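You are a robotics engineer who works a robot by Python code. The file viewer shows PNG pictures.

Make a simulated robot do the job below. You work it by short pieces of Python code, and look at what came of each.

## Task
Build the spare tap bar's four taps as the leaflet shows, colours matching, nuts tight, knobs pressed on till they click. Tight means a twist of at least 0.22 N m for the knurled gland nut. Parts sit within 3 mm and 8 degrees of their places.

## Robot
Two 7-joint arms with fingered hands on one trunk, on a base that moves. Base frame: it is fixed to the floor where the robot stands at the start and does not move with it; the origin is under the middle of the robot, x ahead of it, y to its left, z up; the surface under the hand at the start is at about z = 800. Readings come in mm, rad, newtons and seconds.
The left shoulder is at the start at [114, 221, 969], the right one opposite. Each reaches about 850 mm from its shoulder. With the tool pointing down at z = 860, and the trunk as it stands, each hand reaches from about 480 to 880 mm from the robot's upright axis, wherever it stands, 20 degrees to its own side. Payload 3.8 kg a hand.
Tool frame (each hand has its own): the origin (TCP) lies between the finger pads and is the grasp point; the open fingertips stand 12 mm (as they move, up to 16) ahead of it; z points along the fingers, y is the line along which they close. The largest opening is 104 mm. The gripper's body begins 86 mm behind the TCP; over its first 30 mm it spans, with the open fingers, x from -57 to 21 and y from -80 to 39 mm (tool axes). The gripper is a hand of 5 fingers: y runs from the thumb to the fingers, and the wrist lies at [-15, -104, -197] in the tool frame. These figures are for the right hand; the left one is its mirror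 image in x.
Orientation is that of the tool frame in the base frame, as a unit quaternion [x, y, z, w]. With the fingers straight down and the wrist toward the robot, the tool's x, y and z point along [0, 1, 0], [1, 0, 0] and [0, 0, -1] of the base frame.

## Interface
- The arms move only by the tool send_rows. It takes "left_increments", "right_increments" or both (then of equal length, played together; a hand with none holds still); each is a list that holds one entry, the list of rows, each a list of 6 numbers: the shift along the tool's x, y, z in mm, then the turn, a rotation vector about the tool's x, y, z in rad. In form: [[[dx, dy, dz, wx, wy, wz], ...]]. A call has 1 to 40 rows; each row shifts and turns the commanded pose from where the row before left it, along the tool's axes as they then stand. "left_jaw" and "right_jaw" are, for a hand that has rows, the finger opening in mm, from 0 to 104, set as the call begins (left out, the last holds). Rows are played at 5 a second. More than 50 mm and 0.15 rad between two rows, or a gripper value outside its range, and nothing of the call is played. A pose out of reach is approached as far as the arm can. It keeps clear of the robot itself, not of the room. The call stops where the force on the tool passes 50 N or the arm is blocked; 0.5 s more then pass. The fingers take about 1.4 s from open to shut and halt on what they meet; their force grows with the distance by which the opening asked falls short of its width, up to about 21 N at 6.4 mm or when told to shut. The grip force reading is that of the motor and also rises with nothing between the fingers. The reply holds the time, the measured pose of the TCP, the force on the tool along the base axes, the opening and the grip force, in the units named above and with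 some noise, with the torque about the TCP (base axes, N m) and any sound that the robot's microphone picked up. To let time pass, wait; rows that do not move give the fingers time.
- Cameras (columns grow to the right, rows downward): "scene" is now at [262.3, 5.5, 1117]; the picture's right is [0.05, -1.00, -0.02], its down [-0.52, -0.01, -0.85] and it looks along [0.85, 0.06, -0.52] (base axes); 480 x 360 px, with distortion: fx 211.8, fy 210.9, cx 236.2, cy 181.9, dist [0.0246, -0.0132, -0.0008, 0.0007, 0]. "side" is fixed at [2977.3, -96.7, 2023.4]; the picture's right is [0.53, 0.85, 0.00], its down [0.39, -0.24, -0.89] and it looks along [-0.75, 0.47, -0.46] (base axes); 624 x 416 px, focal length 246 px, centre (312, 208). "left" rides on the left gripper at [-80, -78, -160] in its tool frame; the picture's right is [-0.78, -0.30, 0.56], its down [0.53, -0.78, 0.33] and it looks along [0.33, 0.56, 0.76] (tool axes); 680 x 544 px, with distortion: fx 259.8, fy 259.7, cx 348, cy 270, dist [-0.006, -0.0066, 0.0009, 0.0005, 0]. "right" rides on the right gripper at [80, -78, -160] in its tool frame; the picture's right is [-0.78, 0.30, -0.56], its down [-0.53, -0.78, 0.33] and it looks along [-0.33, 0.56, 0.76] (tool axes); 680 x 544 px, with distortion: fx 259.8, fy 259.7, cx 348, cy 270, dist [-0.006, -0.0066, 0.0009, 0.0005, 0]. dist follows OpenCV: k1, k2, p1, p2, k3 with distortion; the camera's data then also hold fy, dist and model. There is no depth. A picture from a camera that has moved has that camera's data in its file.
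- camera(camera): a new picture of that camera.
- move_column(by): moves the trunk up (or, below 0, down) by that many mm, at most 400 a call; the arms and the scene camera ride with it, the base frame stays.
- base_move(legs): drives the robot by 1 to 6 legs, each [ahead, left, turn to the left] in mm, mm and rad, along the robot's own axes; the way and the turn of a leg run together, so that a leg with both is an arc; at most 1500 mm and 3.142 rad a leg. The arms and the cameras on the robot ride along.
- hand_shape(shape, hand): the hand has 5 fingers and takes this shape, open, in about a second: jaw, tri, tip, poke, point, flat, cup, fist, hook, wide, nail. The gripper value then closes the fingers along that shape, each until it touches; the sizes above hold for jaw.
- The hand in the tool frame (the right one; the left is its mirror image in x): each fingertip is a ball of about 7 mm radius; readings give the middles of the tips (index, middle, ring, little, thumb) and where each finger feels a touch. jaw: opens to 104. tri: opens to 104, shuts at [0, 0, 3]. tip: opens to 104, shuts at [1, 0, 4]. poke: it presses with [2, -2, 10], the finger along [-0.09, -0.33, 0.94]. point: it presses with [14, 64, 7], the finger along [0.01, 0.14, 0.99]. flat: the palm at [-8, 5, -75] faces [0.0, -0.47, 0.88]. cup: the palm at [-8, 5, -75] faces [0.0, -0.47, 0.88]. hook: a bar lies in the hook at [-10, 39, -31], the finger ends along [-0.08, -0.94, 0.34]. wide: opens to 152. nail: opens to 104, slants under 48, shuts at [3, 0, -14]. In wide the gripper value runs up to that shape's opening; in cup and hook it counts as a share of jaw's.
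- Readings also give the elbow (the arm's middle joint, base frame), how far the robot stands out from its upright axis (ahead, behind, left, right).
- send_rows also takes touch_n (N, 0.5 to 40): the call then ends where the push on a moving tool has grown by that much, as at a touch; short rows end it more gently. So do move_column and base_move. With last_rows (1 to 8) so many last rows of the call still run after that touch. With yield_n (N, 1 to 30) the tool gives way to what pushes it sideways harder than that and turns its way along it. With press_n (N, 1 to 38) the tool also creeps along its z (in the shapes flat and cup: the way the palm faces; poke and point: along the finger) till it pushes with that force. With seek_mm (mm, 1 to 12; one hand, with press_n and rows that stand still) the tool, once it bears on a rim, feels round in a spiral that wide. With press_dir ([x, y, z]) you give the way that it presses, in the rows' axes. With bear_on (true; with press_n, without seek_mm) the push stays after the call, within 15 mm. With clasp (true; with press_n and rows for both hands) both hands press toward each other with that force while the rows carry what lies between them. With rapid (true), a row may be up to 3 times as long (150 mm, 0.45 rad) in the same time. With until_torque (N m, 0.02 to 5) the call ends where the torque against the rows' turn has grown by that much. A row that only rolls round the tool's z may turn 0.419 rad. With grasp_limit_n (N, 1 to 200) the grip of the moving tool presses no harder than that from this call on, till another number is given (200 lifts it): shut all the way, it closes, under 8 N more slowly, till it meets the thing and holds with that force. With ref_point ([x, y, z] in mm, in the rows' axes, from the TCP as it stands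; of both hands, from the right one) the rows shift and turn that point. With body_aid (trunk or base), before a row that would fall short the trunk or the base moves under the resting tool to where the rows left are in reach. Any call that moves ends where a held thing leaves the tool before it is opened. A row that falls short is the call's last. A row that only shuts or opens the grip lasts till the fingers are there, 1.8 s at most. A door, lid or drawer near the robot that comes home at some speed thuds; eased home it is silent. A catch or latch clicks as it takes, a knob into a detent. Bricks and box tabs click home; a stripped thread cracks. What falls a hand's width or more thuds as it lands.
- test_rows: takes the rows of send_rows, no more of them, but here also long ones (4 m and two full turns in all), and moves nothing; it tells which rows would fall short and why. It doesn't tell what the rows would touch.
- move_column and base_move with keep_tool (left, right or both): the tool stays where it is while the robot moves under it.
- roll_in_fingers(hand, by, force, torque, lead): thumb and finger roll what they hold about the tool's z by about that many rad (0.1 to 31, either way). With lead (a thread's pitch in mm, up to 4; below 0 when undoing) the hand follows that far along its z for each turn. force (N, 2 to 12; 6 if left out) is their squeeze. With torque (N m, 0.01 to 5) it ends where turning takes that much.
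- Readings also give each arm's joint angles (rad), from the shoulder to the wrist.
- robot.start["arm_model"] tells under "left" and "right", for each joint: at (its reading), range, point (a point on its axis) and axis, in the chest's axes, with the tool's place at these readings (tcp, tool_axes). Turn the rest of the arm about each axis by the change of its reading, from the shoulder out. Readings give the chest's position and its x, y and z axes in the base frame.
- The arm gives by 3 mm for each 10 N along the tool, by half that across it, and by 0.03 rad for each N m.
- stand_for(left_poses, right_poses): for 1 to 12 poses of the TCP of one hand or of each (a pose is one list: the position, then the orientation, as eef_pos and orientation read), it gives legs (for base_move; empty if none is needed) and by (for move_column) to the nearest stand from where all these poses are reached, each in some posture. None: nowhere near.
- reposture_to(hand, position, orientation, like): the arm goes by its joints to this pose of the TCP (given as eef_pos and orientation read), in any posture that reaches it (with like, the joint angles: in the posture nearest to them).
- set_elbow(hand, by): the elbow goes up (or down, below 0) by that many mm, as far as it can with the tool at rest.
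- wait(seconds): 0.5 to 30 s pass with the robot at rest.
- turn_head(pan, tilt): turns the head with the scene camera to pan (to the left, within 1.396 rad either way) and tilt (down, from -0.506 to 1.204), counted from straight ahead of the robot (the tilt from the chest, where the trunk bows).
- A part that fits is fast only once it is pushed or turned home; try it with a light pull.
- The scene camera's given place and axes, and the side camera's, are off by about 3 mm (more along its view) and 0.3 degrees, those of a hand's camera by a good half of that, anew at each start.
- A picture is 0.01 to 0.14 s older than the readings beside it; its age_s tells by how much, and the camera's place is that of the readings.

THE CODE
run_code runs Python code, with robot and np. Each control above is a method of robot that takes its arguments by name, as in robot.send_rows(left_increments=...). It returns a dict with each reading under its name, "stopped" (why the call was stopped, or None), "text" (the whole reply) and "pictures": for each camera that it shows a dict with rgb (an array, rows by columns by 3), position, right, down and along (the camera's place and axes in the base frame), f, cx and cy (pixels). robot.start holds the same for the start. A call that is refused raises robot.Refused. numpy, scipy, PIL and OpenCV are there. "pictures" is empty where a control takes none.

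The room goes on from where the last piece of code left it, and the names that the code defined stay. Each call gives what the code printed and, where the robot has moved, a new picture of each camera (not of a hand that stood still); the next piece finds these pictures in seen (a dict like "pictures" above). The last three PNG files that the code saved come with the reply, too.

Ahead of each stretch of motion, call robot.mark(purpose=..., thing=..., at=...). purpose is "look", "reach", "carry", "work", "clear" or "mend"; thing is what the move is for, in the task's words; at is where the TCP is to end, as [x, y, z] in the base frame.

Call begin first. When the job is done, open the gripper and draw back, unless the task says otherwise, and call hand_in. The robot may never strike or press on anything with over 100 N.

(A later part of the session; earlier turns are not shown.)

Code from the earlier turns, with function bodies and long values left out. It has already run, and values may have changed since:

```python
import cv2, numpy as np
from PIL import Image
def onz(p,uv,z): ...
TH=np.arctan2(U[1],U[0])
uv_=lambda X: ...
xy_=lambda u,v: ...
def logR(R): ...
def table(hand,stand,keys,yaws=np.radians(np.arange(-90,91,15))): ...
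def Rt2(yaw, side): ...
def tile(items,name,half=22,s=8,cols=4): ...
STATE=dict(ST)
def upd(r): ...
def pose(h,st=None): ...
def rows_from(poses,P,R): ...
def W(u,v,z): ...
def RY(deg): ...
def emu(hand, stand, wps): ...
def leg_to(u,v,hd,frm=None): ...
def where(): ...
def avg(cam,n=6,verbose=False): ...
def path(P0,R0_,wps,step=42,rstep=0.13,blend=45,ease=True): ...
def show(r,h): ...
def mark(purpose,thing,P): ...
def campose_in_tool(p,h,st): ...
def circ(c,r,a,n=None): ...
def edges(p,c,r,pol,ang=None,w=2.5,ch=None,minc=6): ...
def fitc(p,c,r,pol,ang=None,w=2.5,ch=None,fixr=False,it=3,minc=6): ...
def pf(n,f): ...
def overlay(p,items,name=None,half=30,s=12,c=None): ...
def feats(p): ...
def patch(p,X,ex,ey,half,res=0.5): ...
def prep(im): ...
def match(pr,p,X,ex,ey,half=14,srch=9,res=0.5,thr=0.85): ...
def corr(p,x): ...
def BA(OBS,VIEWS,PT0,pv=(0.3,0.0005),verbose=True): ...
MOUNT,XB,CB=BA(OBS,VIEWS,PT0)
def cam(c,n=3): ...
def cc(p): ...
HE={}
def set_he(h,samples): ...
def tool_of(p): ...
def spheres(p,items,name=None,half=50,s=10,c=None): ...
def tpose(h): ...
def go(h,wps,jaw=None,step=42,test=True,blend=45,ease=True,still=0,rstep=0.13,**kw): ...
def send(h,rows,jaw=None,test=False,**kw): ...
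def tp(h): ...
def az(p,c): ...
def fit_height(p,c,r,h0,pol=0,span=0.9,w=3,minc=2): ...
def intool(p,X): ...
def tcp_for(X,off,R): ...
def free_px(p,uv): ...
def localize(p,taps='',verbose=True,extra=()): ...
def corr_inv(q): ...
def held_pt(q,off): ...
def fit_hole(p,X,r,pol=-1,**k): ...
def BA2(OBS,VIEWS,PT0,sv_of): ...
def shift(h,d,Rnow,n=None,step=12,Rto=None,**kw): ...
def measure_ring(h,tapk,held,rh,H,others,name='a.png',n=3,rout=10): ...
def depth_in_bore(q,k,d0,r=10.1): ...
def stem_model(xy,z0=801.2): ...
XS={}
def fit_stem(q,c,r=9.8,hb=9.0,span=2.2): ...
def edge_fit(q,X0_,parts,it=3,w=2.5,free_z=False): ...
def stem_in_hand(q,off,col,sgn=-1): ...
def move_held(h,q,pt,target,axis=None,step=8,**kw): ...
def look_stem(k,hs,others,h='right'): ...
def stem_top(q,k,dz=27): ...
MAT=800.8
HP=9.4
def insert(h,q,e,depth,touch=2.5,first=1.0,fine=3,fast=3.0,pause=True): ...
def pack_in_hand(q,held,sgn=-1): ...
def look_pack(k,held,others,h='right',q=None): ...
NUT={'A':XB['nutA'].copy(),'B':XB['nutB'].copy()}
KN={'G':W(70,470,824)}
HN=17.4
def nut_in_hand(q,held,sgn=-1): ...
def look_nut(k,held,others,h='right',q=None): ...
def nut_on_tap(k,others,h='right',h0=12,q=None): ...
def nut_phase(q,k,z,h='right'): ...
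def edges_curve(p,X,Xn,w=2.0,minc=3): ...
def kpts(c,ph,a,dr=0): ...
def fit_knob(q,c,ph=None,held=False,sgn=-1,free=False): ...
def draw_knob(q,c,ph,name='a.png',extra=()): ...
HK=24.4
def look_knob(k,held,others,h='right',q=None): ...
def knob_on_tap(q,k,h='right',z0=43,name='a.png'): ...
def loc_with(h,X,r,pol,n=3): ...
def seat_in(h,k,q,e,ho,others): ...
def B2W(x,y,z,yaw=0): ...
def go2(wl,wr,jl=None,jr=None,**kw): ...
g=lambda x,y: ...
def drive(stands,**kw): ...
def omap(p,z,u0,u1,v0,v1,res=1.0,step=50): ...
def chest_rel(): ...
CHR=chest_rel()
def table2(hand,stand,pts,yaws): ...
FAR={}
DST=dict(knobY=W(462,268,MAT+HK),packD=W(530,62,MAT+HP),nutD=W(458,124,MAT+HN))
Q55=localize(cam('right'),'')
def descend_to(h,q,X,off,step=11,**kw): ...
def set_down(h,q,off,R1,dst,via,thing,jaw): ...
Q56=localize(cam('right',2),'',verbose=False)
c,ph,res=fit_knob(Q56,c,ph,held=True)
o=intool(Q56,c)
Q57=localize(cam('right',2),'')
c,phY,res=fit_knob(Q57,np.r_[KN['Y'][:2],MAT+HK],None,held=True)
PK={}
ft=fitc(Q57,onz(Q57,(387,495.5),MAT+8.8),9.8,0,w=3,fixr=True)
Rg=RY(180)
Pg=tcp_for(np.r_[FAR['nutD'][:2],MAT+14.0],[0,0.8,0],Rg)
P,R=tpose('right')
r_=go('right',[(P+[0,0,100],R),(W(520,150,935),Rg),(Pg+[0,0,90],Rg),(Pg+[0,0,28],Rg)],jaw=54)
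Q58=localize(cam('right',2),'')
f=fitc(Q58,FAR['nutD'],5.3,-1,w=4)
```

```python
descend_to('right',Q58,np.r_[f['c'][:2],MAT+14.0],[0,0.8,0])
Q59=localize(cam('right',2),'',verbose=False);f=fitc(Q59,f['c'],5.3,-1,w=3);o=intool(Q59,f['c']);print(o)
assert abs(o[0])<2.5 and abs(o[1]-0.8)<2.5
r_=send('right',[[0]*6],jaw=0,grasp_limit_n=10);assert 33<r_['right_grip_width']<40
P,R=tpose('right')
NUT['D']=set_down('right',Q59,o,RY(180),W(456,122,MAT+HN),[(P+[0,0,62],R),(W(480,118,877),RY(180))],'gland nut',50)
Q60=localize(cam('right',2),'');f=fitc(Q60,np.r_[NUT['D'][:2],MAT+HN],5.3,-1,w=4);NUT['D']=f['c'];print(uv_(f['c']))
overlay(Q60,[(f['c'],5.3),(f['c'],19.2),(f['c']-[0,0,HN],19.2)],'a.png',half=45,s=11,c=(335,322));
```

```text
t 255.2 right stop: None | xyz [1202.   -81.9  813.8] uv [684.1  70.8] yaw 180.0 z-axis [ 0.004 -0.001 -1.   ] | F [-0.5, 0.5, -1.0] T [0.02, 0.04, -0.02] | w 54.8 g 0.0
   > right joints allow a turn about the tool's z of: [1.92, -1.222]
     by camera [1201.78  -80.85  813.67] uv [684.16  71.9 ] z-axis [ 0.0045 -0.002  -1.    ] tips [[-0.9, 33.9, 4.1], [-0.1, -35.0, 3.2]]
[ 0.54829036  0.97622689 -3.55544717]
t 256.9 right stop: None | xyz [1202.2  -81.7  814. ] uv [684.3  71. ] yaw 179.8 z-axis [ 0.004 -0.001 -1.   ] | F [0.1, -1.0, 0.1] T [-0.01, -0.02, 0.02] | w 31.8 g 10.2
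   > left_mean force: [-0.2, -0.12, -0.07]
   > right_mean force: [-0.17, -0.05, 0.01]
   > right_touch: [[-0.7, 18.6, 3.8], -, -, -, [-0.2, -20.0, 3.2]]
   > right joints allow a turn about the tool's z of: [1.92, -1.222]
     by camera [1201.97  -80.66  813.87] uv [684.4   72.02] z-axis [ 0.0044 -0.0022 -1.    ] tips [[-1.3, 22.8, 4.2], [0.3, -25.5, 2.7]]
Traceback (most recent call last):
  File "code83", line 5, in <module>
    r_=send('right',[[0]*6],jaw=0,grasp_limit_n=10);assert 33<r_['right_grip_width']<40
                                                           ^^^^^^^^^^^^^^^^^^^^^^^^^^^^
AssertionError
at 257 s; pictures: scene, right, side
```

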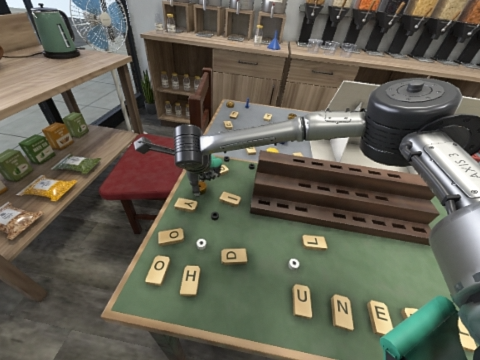

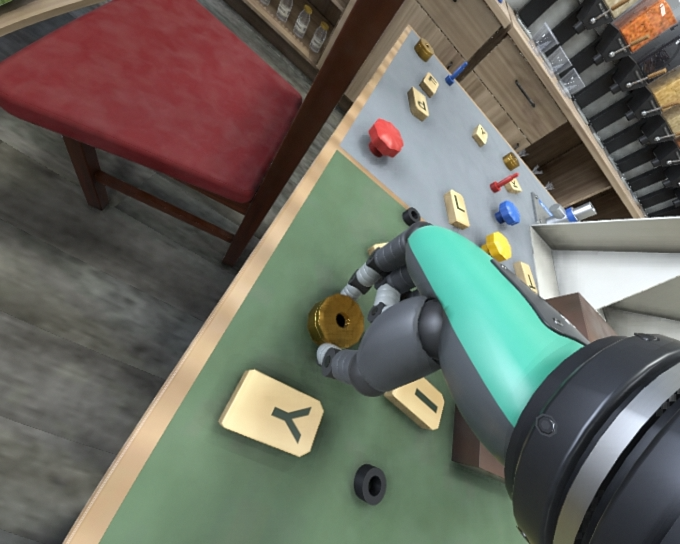

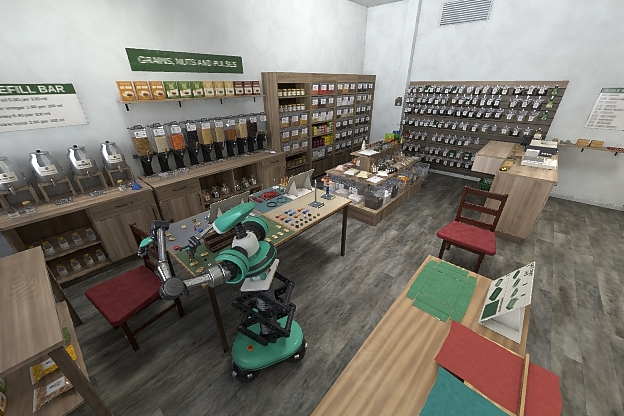

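```python
def holds(h,wd,tol=3):
    t=STATE.get(h+'_touch');assert STATE[h+'_grasp_force']>3 and STATE[h+'_grip_width']>wd-10,(t,STATE[h+'_grip_width'])
P,R=tpose('right')
NUT['D']=set_down('right',Q59,o,RY(180),W(456,122,MAT+HN),[(P+[0,0,62],R),(W(480,118,877),RY(180))],'gland nut',50)
Q60=localize(cam('right',2),'');f=fitc(Q60,np.r_[NUT['D'][:2],MAT+HN],5.3,-1,w=4);NUT['D']=f['c'];print(uv_(f['c']))
overlay(Q60,[(f['c'],5.3),(f['c'],19.2),(f['c']-[0,0,HN],19.2)],'a.png',half=45,s=11,c=(335,322));
```

```text
t 259.4 right stop: None | xyz [971.4 -96.4 823.1] uv [458.8 122.2] yaw 179.8 z-axis [-0.     0.003 -1.   ] | F [-0.1, 0.4, -1.1] T [-0.04, 0.02, -0.01] | w 31.7 g 9.6
   > right_touch: [[-0.6, 18.4, 4.2], -, -, -, [-0.1, -19.7, 2.8]]
   > right joints allow a turn about the tool's z of: [0.349, -0.524]
     by camera [970.45 -97.42 823.18] uv [457.62 121.54] z-axis [-0.0022  0.0026 -1.    ] tips [[-1.3, 22.8, 4.2], [0.3, -25.5, 2.7]]
  located with 3 points, med px 0.09 tool shift [-0.21  1.34  0.17] z-axis [ 4.0e-04  2.3e-03 -1.0e+00]
  above the mat 8.7
t 261.5 right stop: stopped in row 8 (right hand): the force on the tool changed by as much as was asked; the commanded pose now lies on the row's line, as far along as the tool got | xyz [969.  -98.1 815.5] uv [456.  121.3] yaw 179.8 z-axis [-0.     0.003 -1.   ] | F [-0.4, 0.2, -0.5] T [0.04, 0.01, 0.03] | w 31.4 g 9.7
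   > right_touch: [[-0.9, 18.0, 4.4], -, -, -, [0.0, -20.1, 3.3]]
   > right joints allow a turn about the tool's z of: [0.349, -0.524]
   > stopped in row 8 (right hand): the force on the tool changed by as much as was asked; the commanded pose now lies on the row's line, as far along as the tool got
     by camera [970.26 -96.82 814.82] uv [457.6  122.16] z-axis [-0.0029  0.0022 -1.    ] tips [[-1.3, 22.8, 4.2], [0.3, -25.5, 2.7]]
  above the mat 0.8
t 262.9 right stop: None | xyz [970.3 -98.7 814.9] uv [457.1 120.3] yaw 179.9 z-axis [-0.005  0.004 -1.   ] | F [0.5, -0.6, -0.4] T [0.01, -0.03, 0.0] | w 50.3 g 0.0
   > left_mean force: [0.03, -0.1, 0.0]
   > right_mean force: [-0.08, 0.13, 0.27]
   > right joints allow a turn about the tool's z of: [0.349, -0.524]
     by camera [969.02 -98.53 813.91] uv [455.94 120.87] z-axis [-0.0032  0.0015 -1.    ] tips [[0.0, 31.9, 3.8], [0.1, -33.6, 2.5]]
  located with 3 points, med px 0.09 tool shift [0.22 1.15 0.54] z-axis [-2.8e-03  2.0e-04 -1.0e+00]
[456.37510294 120.93803812]
at 263 s; pictures: scene, right, side, a.png
```

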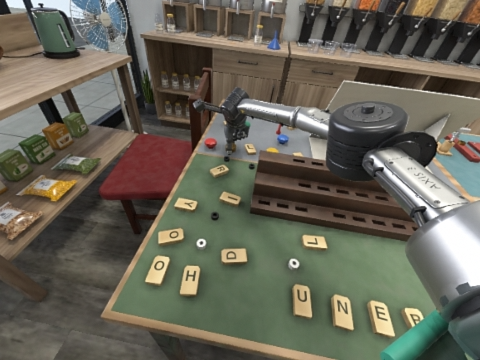

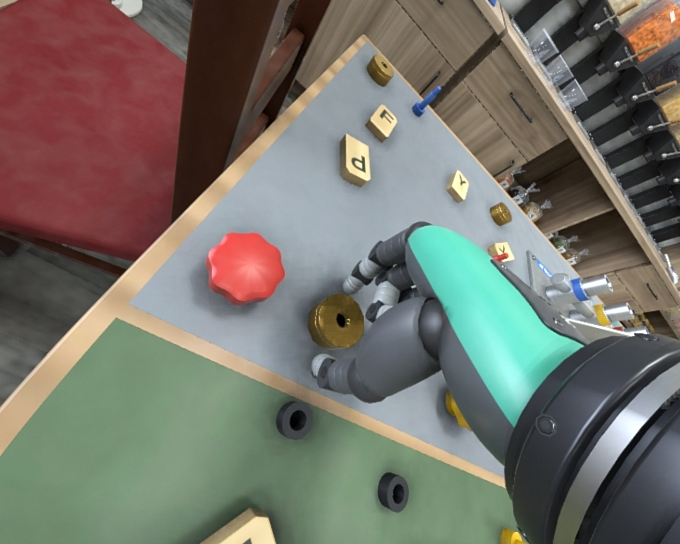

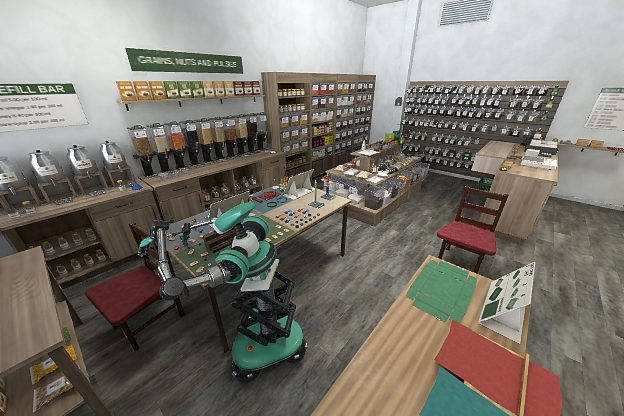

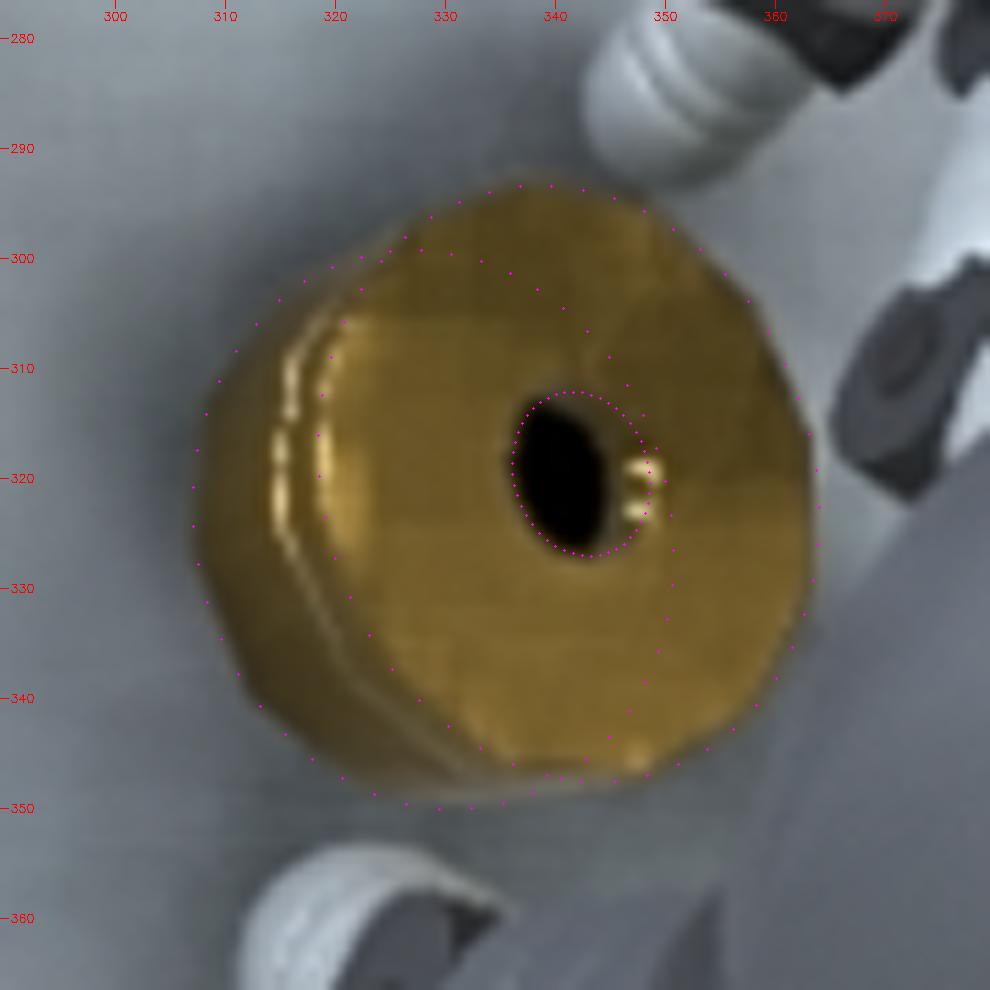

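```python
c,phR,res=fit_knob(Q60,onz(Q60,(247,266),MAT+HK),None);KN['R']=c;print('knobR',uv_(c),res,'valleys',(np.degrees(phR-TH)+22.5)%45)
Rg=RY(180);Pg=tcp_for(np.r_[FAR['packD'][:2],MAT+12.5],[0,1.0,0],Rg)
mark('reach','black packing ring',Pg)
P,R=tpose('right')
rows=rows_from(path(P,R,[(P+[0,0,62],R),(W(740,130,878),Rg),(Pg+[0,0,26],Rg)]),P,R)
send('right',rows[:2],test=True) if False else None
r_=send('right',rows,test=True)
Q61=localize(cam('right',2),'');f=fitc(Q61,FAR['packD'],5.2,-1,w=4);pf('pack',f);print(intool(Q61,f['c']))
descend_to('right',Q61,np.r_[f['c'][:2],MAT+12.5],[0,1.0,0],jaw=32,step=7)
Q62=localize(cam('right',2),'');f=fitc(Q62,f['c'],5.2,-1,w=3);o=intool(Q62,f['c']);print(o)
overlay(Q62,[(f['c'],5.3),(f['c'],9.8)],'a.png',half=40,s=12,c=(330,322));
```

```text
knobR [460.41452669  47.44628829] 0.058551116869736575 valleys 39.645056053198175
t 265.6 right stop: None | xyz [1268.8    4.3  841.7] uv [772.6 134.6] yaw 179.9 z-axis [-0.006  0.002 -1.   ] | F [0.2, 0.9, 0.1] T [0.0, 0.0, 0.01] | w 50.4 g 0.2
   > right joints allow a turn about the tool's z of: [4.712, -1.396]
     by camera [1268.47    4.99  840.78] uv [772.44 135.33] z-axis [-6.5e-03  6.0e-04 -1.0e+00] tips [[0.0, 31.9, 3.8], [0.1, -33.6, 2.5]]
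  located with 6 points, med px 0.12 tool shift [-0.23  1.64 -0.81] z-axis [-0.008   0.0016 -1.    ]
pack [1265.21    4.9   810.2 ] r 5.18 res 0.08 n 72
[ 0.9149969   3.1805479  29.78988243]
t 266.8 right stop: None | xyz [1264.4    4.4  813. ] uv [768.4 135.9] yaw 179.9 z-axis [-0.002  0.004 -1.   ] | F [0.0, -0.1, 0.7] T [-0.03, -0.01, 0.01] | w 31.6 g 0.0
   > right joints allow a turn about the tool's z of: [4.712, -1.396]
     by camera [1264.05    5.75  813.05] uv [768.42 137.31] z-axis [-0.005   0.0044 -1.    ] tips [[0.2, 22.7, 3.9], [-0.2, -24.2, 2.7]]
  located with 5 points, med px 0.05 tool shift [ 0.88  1.01 -0.9 ] z-axis [-5.6e-03  9.0e-04 -1.0e+00]
[1.94291228 0.1735873  1.9435108 ]
at 267 s; pictures: scene, right, side, a.png
```

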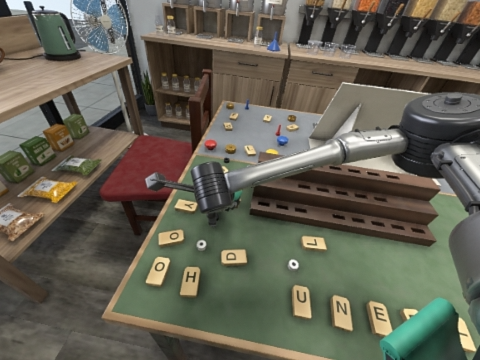

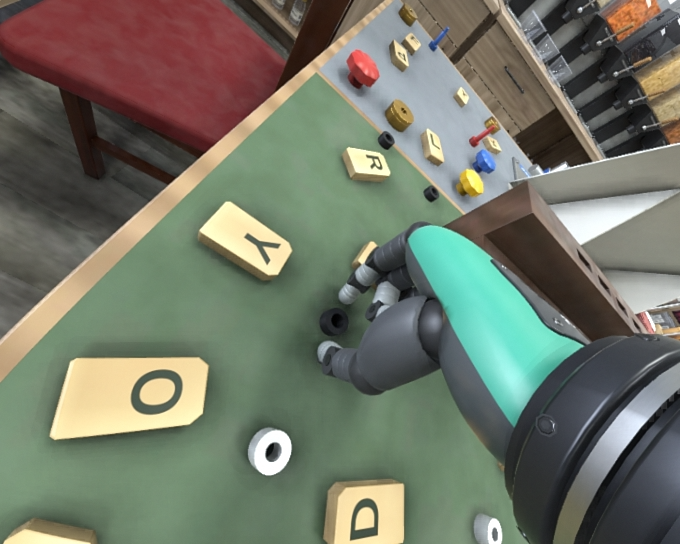

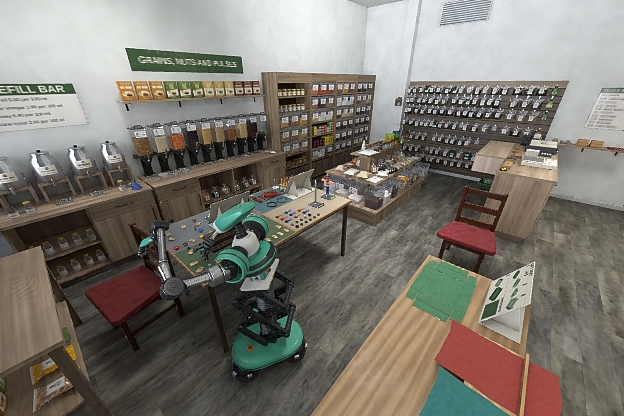

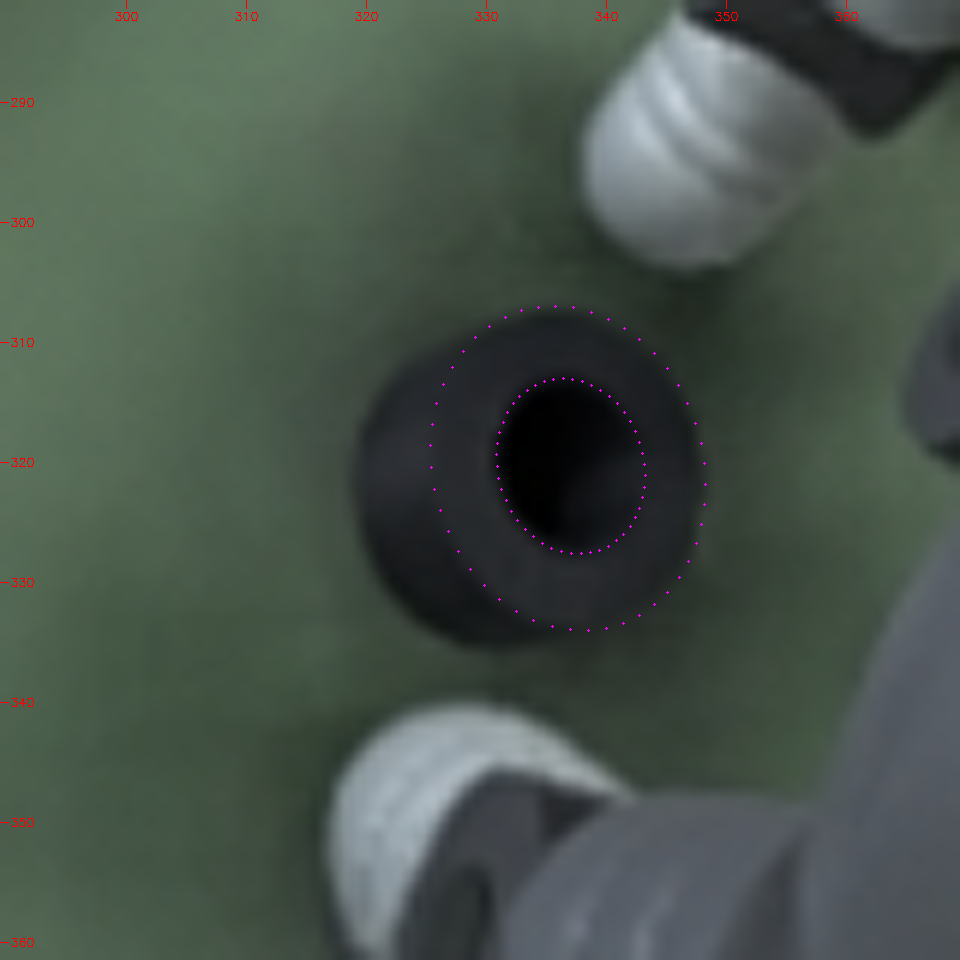

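```python
import time
print({k:np.round(np.r_[uv_(v),v[2]],1).tolist() for k,v in FAR.items()})
print(o, f['c'], f['r'])
```

```text
{'nutD': [684.2, 71.6, 818.2], 'packD': [769.4, 136.1, 810.2], 'seatC': [853.7, 125.5, 812.8], 'seatD': [861.2, 327.4, 812.8], 'knobY': [796.3, 205.0, 825.2]}
[1.94291228 0.1735873  1.9435108 ] [1265.30350708    4.85284648  810.2       ] 5.254642959567475
at 267 s; pictures: none, as the robot has not moved
```

```python
P,R=tpose('right');print(P,uv_(P),where(),STATE['right_grip_width'])
mark('reach','black packing ring',P+R@[1.5,0,0])
send('right',[[1.5,0,0,0,0,0],[0]*6],jaw=32)
r=send('right',[[0]*6],jaw=0,grasp_limit_n=6)
q=localize(cam('right',2),'',verbose=False)
c,res,n=pack_in_hand(q,o-[1.5,0,0]);print(intool(q,c),res,n,c[2]);o2=intool(q,c)
overlay(q,[(c,9.75,(0,255,0))],'a.png',half=40,s=10)
```

```text
[1264.0502377     5.75103297  813.04960274] [768.41802648 137.30992377] (array([1259.3,  270.1]), np.float64(-2.549)) 31.6
t 267.4 right stop: None | xyz [1264.6    3.5  812.8] uv [768.3 135. ] yaw 179.9 z-axis [-0.005  0.004 -1.   ] | F [-0.4, 0.2, 0.2] T [-0.02, 0.01, 0.0] | w 31.2 g 0.1
   > right_touch: [[3.1, 25.2, 13.0], -, -, -, -]
   > right joints allow a turn about the tool's z of: [4.712, -1.396]
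     by camera [1264.98    4.23  812.77] uv [768.88 135.58] z-axis [-0.0055  0.0021 -1.    ] tips [[0.2, 22.7, 3.9], [-0.2, -24.2, 2.7]]
t 268.9 right stop: None | xyz [1264.8    3.5  812.9] uv [768.5 134.9] yaw 179.9 z-axis [-0.005  0.004 -1.   ] | F [-0.1, 0.5, 1.6] T [0.01, 0.04, 0.01] | w 12.1 g 5.7
   > left_mean force: [-0.1, 0.01, 0.08]
   > right_mean force: [-0.59, 0.12, 1.08]
   > right_touch: [[2.0, 9.0, 4.6], -, -, -, [0.4, -10.6, 2.9]]
   > right joints allow a turn about the tool's z of: [4.712, -1.396]
     by camera [1265.26    4.31  812.88] uv [769.17 135.59] z-axis [-0.0055  0.0022 -1.    ] tips [[1.4, 11.5, 3.9], [-0.1, -17.1, 2.7]]
[ 0.89328091 -1.25867397  1.93411846] 0.09512398284076795 49 810.1945304435734
at 269 s; pictures: scene, right, side, a.png
```

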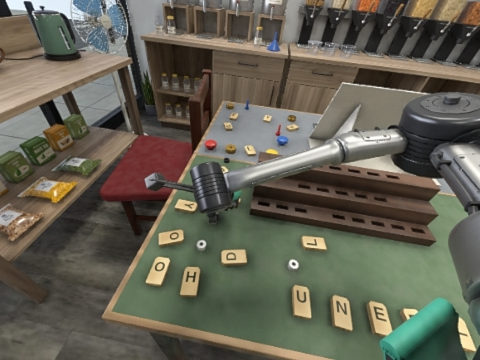

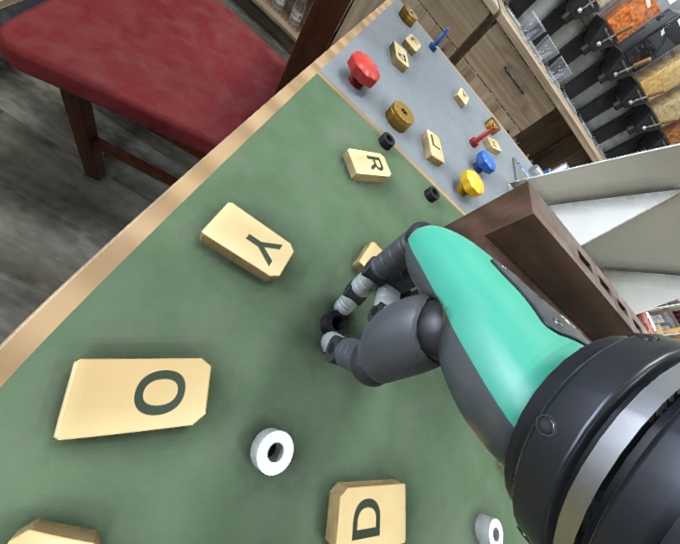

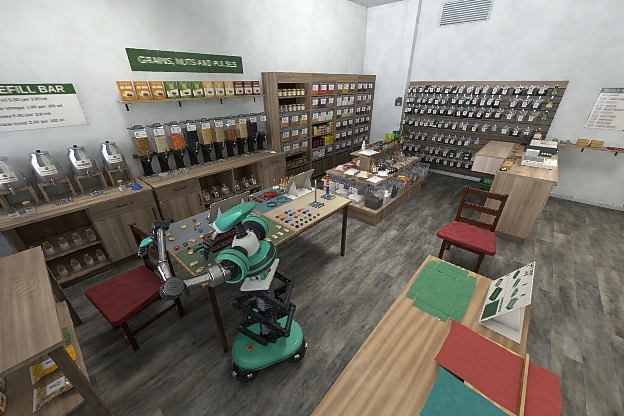

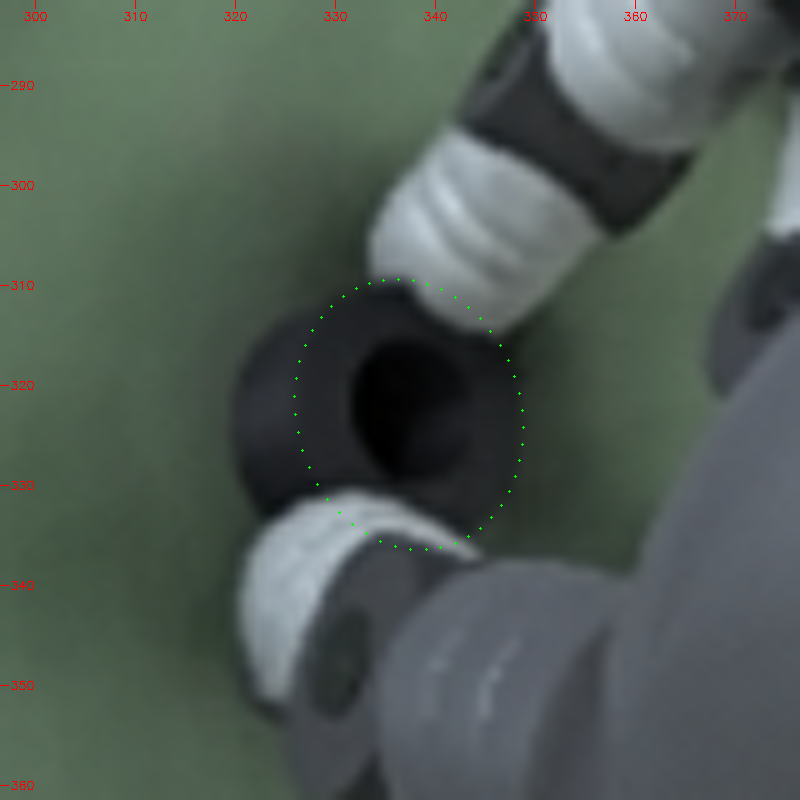

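```python
P,R=tool_of(q)
PK['D']=set_down('right',q,o2,RY(180),W(530,62,MAT+HP),[(P+[0,0,62],R),(W(550,65,877),RY(180))],'black packing ring',32)
print(uv_(PK['D']),PK['D'])
q=localize(cam('right',3),'',verbose=False)
f=fitc(q,np.r_[PK['D'][:2],MAT+HP],5.2,-1);pf('hole',f)
overlay(q,[(f['c'],9.75,(0,255,0))],'a.png',half=40,s=10)
```

```text
t 271.4 right stop: None | xyz [1053.8 -135.9  817.3] uv [526.7  61. ] yaw -179.9 z-axis [ 0.003 -0.002 -1.   ] | F [0.3, -0.8, -0.2] T [-0.01, 0.0, 0.0] | w 11.8 g 5.9
   > right_touch: [[0.6, 7.8, 3.3], -, -, -, [-0.1, -10.6, 3.4]]
   > right joints allow a turn about the tool's z of: [0.698, -0.873]
     by camera [1054.92 -134.84  818.56] uv [528.03  61.72] z-axis [ 0.0017 -0.0018 -1.    ] tips [[1.4, 11.5, 3.9], [-0.1, -17.1, 2.7]]
  located with 4 points, med px 0.13 tool shift [ 0.55  0.7  -0.08] z-axis [ 2.0e-04 -4.1e-03 -1.0e+00]
  above the mat 6.3
t 272.9 right stop: stopped in row 5 (right hand): the force on the tool changed by as much as was asked; the commanded pose now lies on the row's line, as far along as the tool got | xyz [1054.5 -135.   812.6] uv [527.6  61.7] yaw -179.9 z-axis [ 0.003  0.    -1.   ] | F [-0.5, 0.0, -0.3] T [-0.01, 0.0, 0.0] | w 12.5 g 6.2
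   > right_touch: [[0.3, 9.1, 3.9], -, -, -, [1.1, -10.6, 2.9]]
   > right joints allow a turn about the tool's z of: [0.524, -0.873]
   > stopped in row 5 (right hand): the force on the tool changed by as much as was asked; the commanded pose now lies on the row's line, as far along as the tool got
     by camera [1054.39 -135.48  813.76] uv [527.34  61.25] z-axis [ 0.0024  0.0013 -1.    ] tips [[1.4, 11.5, 3.9], [1.1, -17.0, 2.8]]
  above the mat 1.2
t 274.4 right stop: None | xyz [1055.6 -135.8  813.3] uv [528.4  60.6] yaw -179.9 z-axis [ 0.004  0.002 -1.   ] | F [-0.1, 0.7, -0.3] T [-0.02, 0.02, 0.0] | w 35.4 g 0.1
   > left_mean force: [-0.01, -0.09, -0.07]
   > right_mean force: [0.02, -0.14, 0.68]
   > right joints allow a turn about the tool's z of: [0.524, -0.873]
     by camera [1056.14 -134.36  811.88] uv [529.34  61.83] z-axis [ 4.e-03  8.e-04 -1.e+00] tips [[0.1, 24.5, 3.7], [-0.1, -23.1, 3.2]]
[530.01059662  61.5766198 ] [1056.86000205 -134.41259353  811.36591699]
hole [1056.91 -134.17  810.2 ] r 5.23 res 0.07 n 72
at 274 s; pictures: scene, right, side, a.png
```

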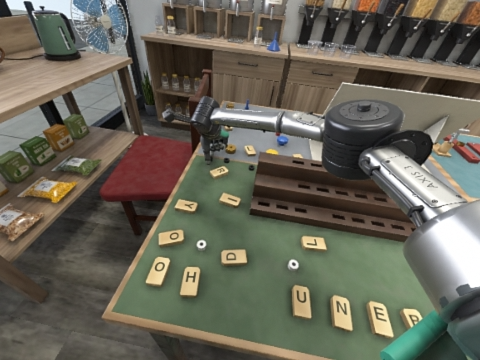

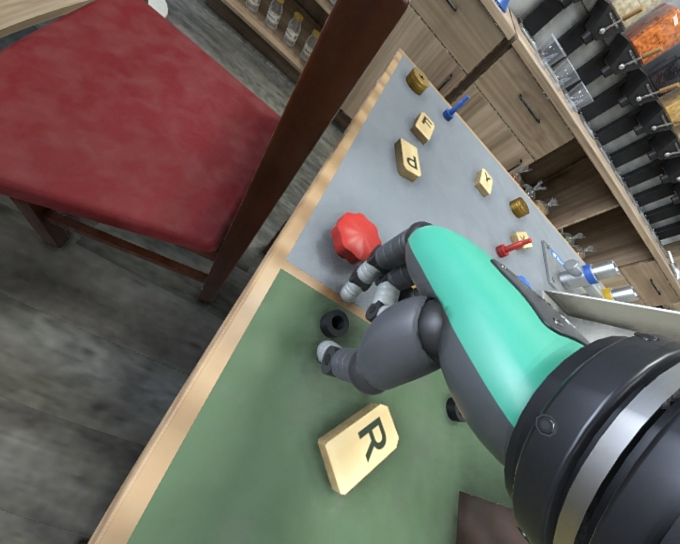

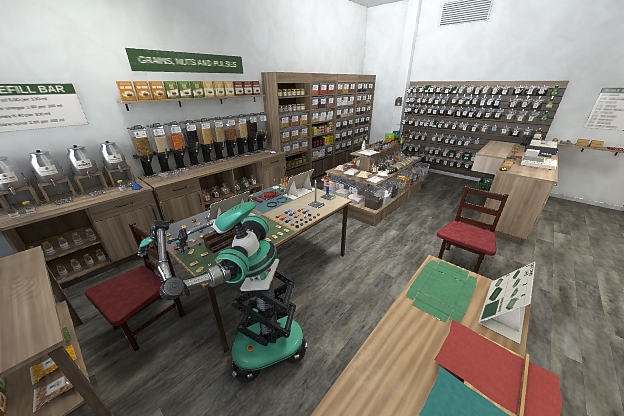

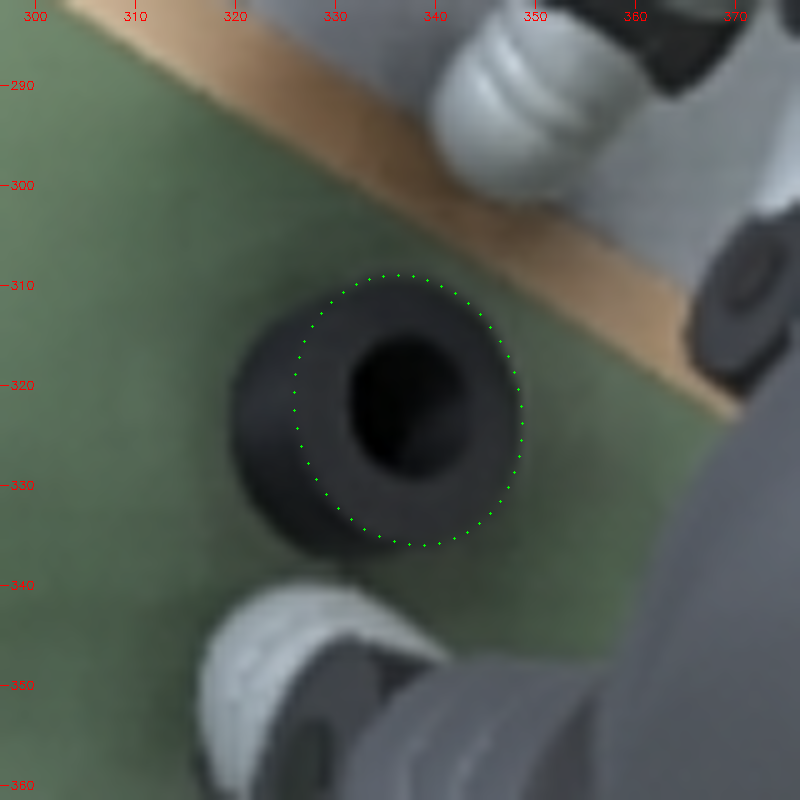

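```python
PK['D']=f['c'].copy()
print(np.round(CHR[0],1),np.round(chest_rel()[0],1), np.round(chest_rel()[1],3))
for st in [(1366,260,-np.pi),(1380,240,-np.pi),(1400,230,-np.pi)]:
    table2('left',st,{'seatC':(853.7,125.5,815),'above':(853.7,125.5,880)},[180+a for a in (-50,-40,-30,-20,-10,0,10)])
    table2('right',st,{'seatD':(861.2,327.4,815),'above':(861.2,327.4,880)},[180+a for a in (-10,0,10,20,30,40,50)])
st=(1380,240,-np.pi)
print(emu('left',st,[(W(853.7,125.5,1000),RY(160)),(W(853.7,125.5,880),RY(155)),(W(853.7,125.5,814),RY(155))]))
print(emu('right',st,[(W(700,500,900),RY(205)),(W(861.2,327.4,880),RY(205)),(W(861.2,327.4,814),RY(205))]))
p=localize(cam('scene',3),'',verbose=False)
Image.fromarray(omap(p,MAT,560,1020,-50,520,0.7)).save('a.png')
print(STATE['left_joint angles'],STATE['right_joint angles'],STATE['left_shape'])
```

```text
[  24.6   -1.5 1097.9] [  26.4    3.4 1103.3] [[ 0.98  -0.002  0.201]
 [ 0.002  1.     0.   ]
 [-0.201  0.     0.98 ]]
left (1366, 260, -3.141592653589793) yaws [130, 140, 150, 160, 170, 180, 190]
     seatC  1017 1019 1019 1019 1019 1018 1019
     above  1034 1037 1038 1040 1041 1043 1045
right (1366, 260, -3.141592653589793) yaws [170, 180, 190, 200, 210, 220, 230]
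     seatD  1100 1100 1100 1100 1101 1102 1104
     above  1129 1128 1127 1125 1124 1123 1122
left (1380, 240, -3.141592653589793) yaws [130, 140, 150, 160, 170, 180, 190]
     seatC  1012 1014 1014 1015 1015 1016 1017
     above  1030 1033 1035 1037 1039 1042 1044
right (1380, 240, -3.141592653589793) yaws [170, 180, 190, 200, 210, 220, 230]
     seatD  1100 1100 1100 1100 1100 1102 1102
     above  1128 1127 1125 1123 1122 1121    .
left (1400, 230, -3.141592653589793) yaws [130, 140, 150, 160, 170, 180, 190]
     seatC  1009 1011 1012 1012 1014 1015 1017
     above  1029 1031 1033 1036 1038 1041 1044
right (1400, 230, -3.141592653589793) yaws [170, 180, 190, 200, 210, 220, 230]
     seatD  1100 1100 1099 1099 1100 1101    .
     above  1127 1126 1124 1122 1121 1119    .
every row is in reach
right hand would fall short: row 1 (row 1: joint 7 at its end (1 is at the shoulder); short by 10.0 mm and 0.105 rad; another posture of the arm reaches the last pose; with body_aid the robot looks for a place from which the rows are in reach)
[1.99, 0.974, -0.976, 1.859, 1.403, -1.857, 0.789] [1.758, 0.485, -1.831, 1.035, -2.091, 1.119, -1.785] jaw
at 274 s; pictures: scene, side, a.png
```

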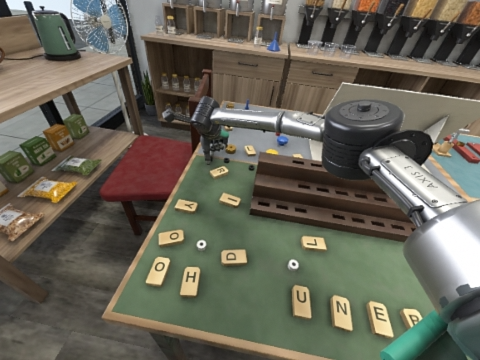

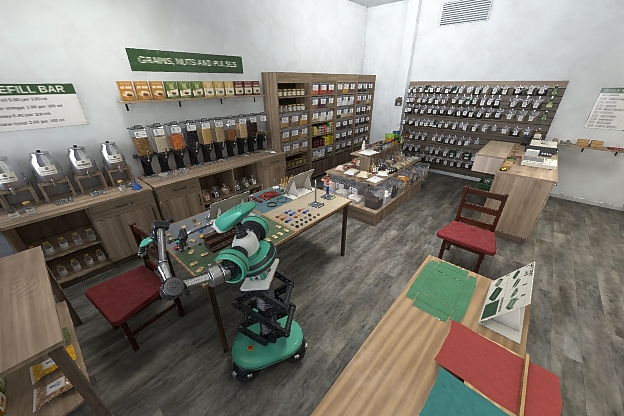

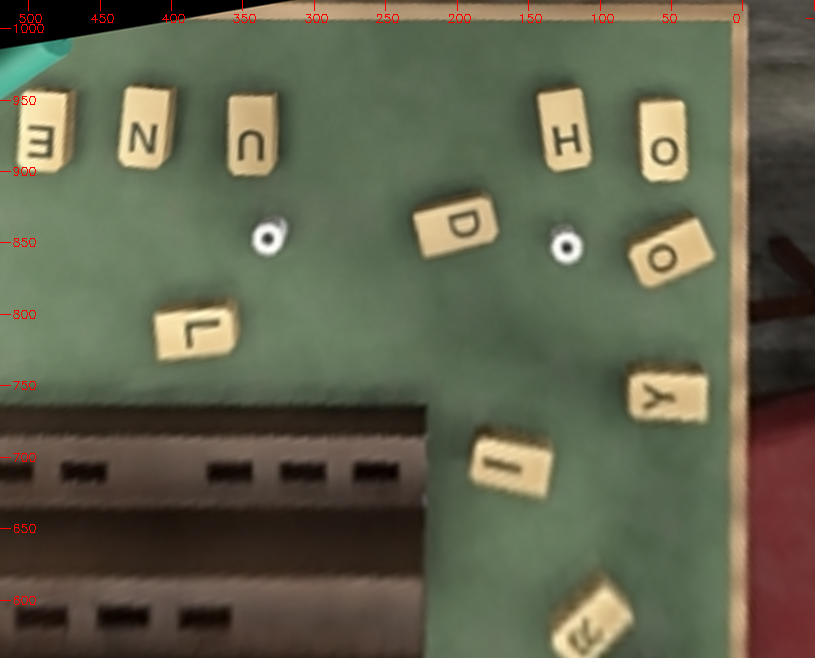

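```python
F2=(1366,260,-np.pi)
def rel_to(stand,X):
    d=np.array(X[:2])-xy_(stand[0],stand[1]);a=TH+stand[2];return d@[np.cos(a),np.sin(a)],d@[-np.sin(a),np.cos(a)]
xl,yl=rel_to(F2,FAR['seatC']);xr,yr=rel_to(F2,FAR['seatD']);print(xl,yl,xr,yr)
PL=B2W(xl,yl,858,-30);PR=B2W(xr,yr,858,30);print(uv_(PL[0]),uv_(PR[0]))
P,R=tpose('right')
wr=[(P+[0,0,55],R),(W(680,50,880),RY(205)),PR]
Pl,Rl=tpose('left')
wl=[PL]
for h,w in (('left',wl),('right',wr)):
    P0,R0=tpose(h);print(h,robot.test_rows(**{h+'_increments':[rows_from(path(P0,R0,w),P0,R0)]})['text'][:300])
```

```text
512.2607550649196 134.4883222281062 504.8429800447192 -67.44965538016972
[ 909.39167214 -127.53944135] [802.7931819   44.13097563]
left every row is in reach
left fingertips at the last pose, as now bent (base frame): [[1417.0, -224.0, 855.0], [1422.0, -240.0, 854.0], [1427.0, -256.0, 858.0], [1436.0, -269.0, 877.0], [1529.0, -188.0, 857.0]]
right every row is in reach
right fingertips at the last pose, as now bent (base frame): [[1318.0, -100.0, 854.0], [1314.0, -69.0, 906.0], [1299.0, -64.0, 914.0], [1288.0, -61.0, 920.0], [1327.0, -51.0, 855.0]]
at 274 s; pictures: scene, side
```

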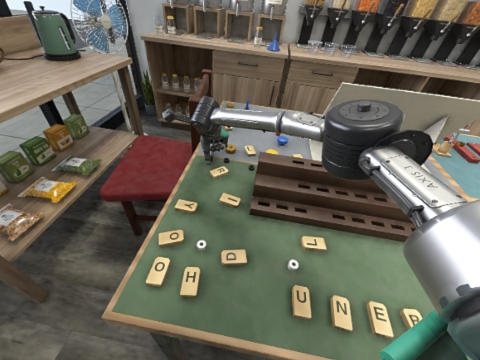

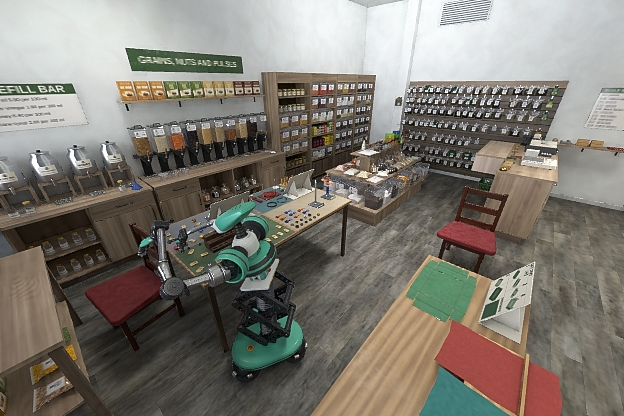

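```python
mark('reach','white seats',FAR['seatD']+[0,0,45])
r=upd(robot.hand_shape(shape='tip',hand='left'));print(r['time_s'],r['stopped'])
r=go2(wl,wr,32,32)
if r['stopped'] is None:
    r=drive([F2])
    tp('left');tp('right')
```

```text
275.3 None
t 279.2 left stop: None | xyz [1473.9 -208.1  857.3] uv [ 909.1 -127.2] yaw -176.3 z-axis [ 0.001  0.002 -1.   ] | F [-0.8, 0.3, 0.1] T [0.03, 0.0, 0.02] | w 31.2 g 0.0
   > left joints allow a turn about the tool's z of: [3.316, -2.443]
   > right joints allow a turn about the tool's z of: [5.76, -0.349]
t 279.2 right stop: None | xyz [1324.   -75.1  858.7] uv [803.   42.8] yaw -116.1 z-axis [-0.001 -0.006 -1.   ] | F [-1.0, 0.6, -0.3] T [-0.01, 0.02, -0.01] | w 33.4 g 0.0
   > left joints allow a turn about the tool's z of: [3.316, -2.443]
   > right joints allow a turn about the tool's z of: [5.76, -0.349]
legs [[-100.61, 41.37, -0.59]]
t 281.4 stop: None (array([1371.3,  256.4]), np.float64(-3.141)) [567.0, 345.0, 528.0, 494.0] False 31.2 33.4
     by camera [1349.97   23.01  857.64] uv [855.71 129.52] z-axis [ 0.0031 -0.0011 -1.    ] tips [[-0.2, 22.8, 4.3], [-0.1, -24.5, 3.4]]
     by camera [1298.5   216.16  858.8 ] uv [861.06 329.34] z-axis [-7.0e-04 -7.6e-03 -1.0e+00] tips [[-0.6, 24.2, 4.2], [-0.1, -23.1, 3.2]]
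at 281 s; pictures: scene, right, left, side
```

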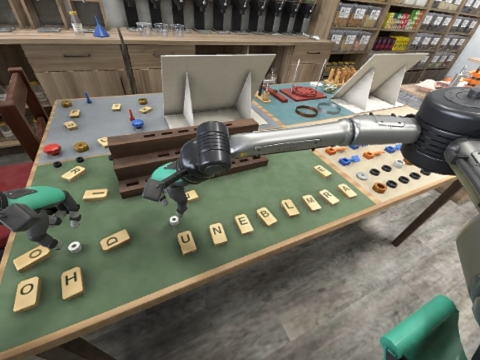

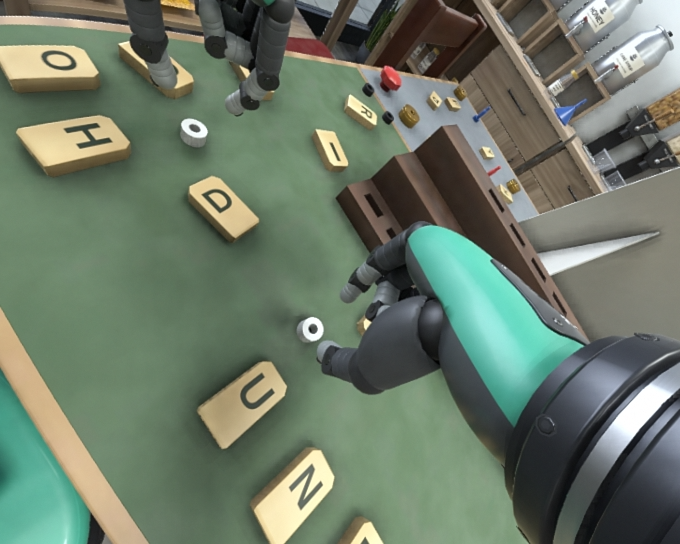

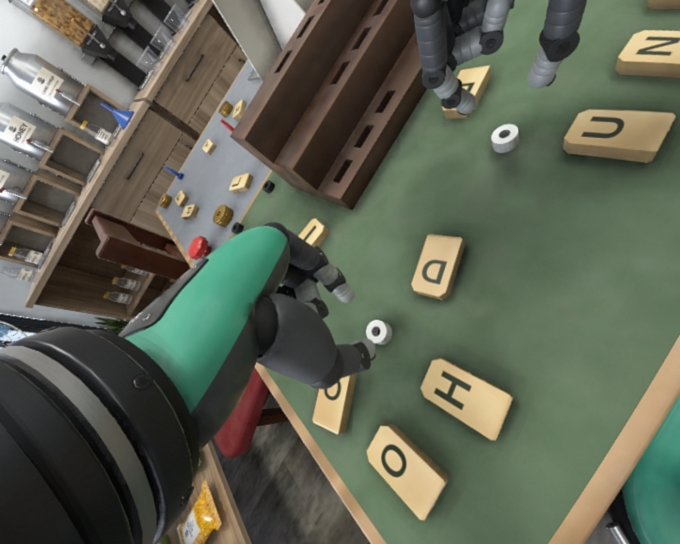

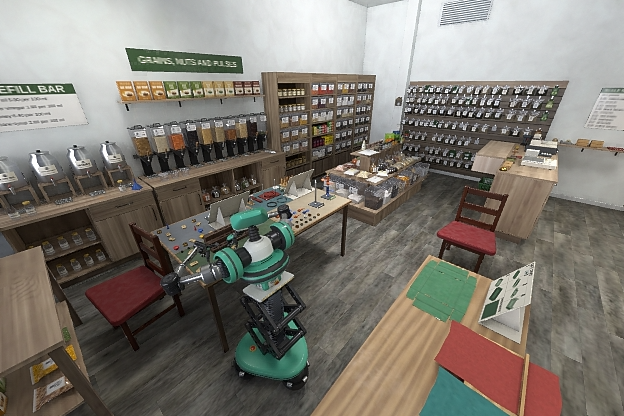

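```python
pr=cam('right',4);pl=cam('left',4)
qr=localize(pr,'');ql=localize(pl,'')
for nm,q_ in (('pr',pr),('qr',qr),('pl',pl),('ql',ql)):
    for k in ('seatC','seatD'):
        try:
            f=fitc(q_,FAR[k],4.2,-1,w=4);f2=fitc(q_,f['c'],10,1,ang=az(q_,f['c'])+np.pi+np.linspace(-1.5,1.5,30))
            print(nm,k,np.round(uv_(f['c']),2),'r %.2f res %.2f'%(f['r'],f['res']),'| outer',np.round(uv_(f2['c']),2),'%.2f'%f2['r'],'in tool',np.round(intool(q_,f['c']),2))
        except Exception as e: print(nm,k,e)
print(MOUNT, HE['left'],HE['right'])
def tips_w(q_,h):
    P,R=tool_of(q_);T=np.array(STATE[h+'_fingertips']);return [P+R@T[0],P+R@T[4]]
a=spheres(qr,[(X,7) for X in tips_w(ql,'left')],half=70,s=5,c=(200,85))
b=spheres(ql,[(X,7) for X in tips_w(qr,'right')],half=70,s=5,c=(495,85))
Image.fromarray(np.hstack([a,b])).save('a.png')
a=spheres(qr,[(X,7) for X in tips_w(qr,'right')],half=50,s=7,c=(335,325))
b=spheres(ql,[(X,7) for X in tips_w(ql,'left')],half=50,s=7,c=(360,325))
Image.fromarray(np.hstack([a,b])).save('b.png')
```

```text
located with 6 points, med px 0.10 tool shift [0.43 1.85 0.03] z-axis [-0.0015 -0.007  -1.    ]
  located with 5 points, med px 0.14 tool shift [0.49 0.69 0.55] z-axis [ 1.6e-03  8.0e-04 -1.0e+00]
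pr seatC [852.81 123.88] r 4.21 res 0.08 | outer [852.85 124.09] 10.25 in tool [173.95 109.01  47.49]
pr seatD [858.92 327.7 ] r 4.21 res 0.08 | outer [858.84 327.66] 10.23 in tool [ 0.14  2.4  46.02]
qr seatC [853.82 125.69] r 4.21 res 0.07 | outer [853.87 125.9 ] 10.25 in tool [173.88 108.9   47.35]
qr seatD [859.82 329.38] r 4.22 res 0.08 | outer [859.73 329.36] 10.23 in tool [ 0.14  2.41 46.05]
pl seatC [853.46 125.03] r 4.15 res 0.00 | outer [853.03 125.14] 9.71 in tool [ 5.   -0.18 44.85]
pl seatD [859.81 327.82] r 4.14 res 0.01 | outer [859.65 327.81] 10.06 in tool [-173.34   96.56   44.47]
ql seatC [853.81 125.56] r 4.17 res 0.00 | outer [853.39 125.69] 9.75 in tool [5.220e+00 3.000e-02 4.538e+01]
ql seatD [859.76 329.26] r 4.17 res 0.00 | outer [859.59 329.27] 10.12 in tool [-173.8    97.41   45.47]
{'right': array([ 1.35158025e+00, -1.01732009e+00,  3.39039195e+00, -8.70416955e-04,
        3.19794187e-03, -1.83123552e-04]), 'left': array([ 5.47242653e-01, -6.16389140e-01, -8.31477186e-01, -2.75582846e-03,
        4.82298212e-03,  1.22458442e-04]), 'scene': array([ 0.30278592,  0.75809501,  0.9688454 , -0.00257769, -0.00638994,
        0.00107631])} (array([ -78.9847788 ,  -76.57015559, -159.53745501]), array([[-0.77678884,  0.53409754,  0.33367488],
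       [-0.2963627 , -0.77753102,  0.55463021],
       [ 0.5556692 ,  0.33194177,  0.762264  ]])) (array([  80.60149476,  -77.01453266, -159.48192473]), array([[-0.77669744, -0.53375864, -0.33442906],
       [ 0.29521513, -0.77749904,  0.55528666],
       [-0.55640733,  0.33256121,  0.76145514]]))
at 281 s; pictures: a.png, b.png
```

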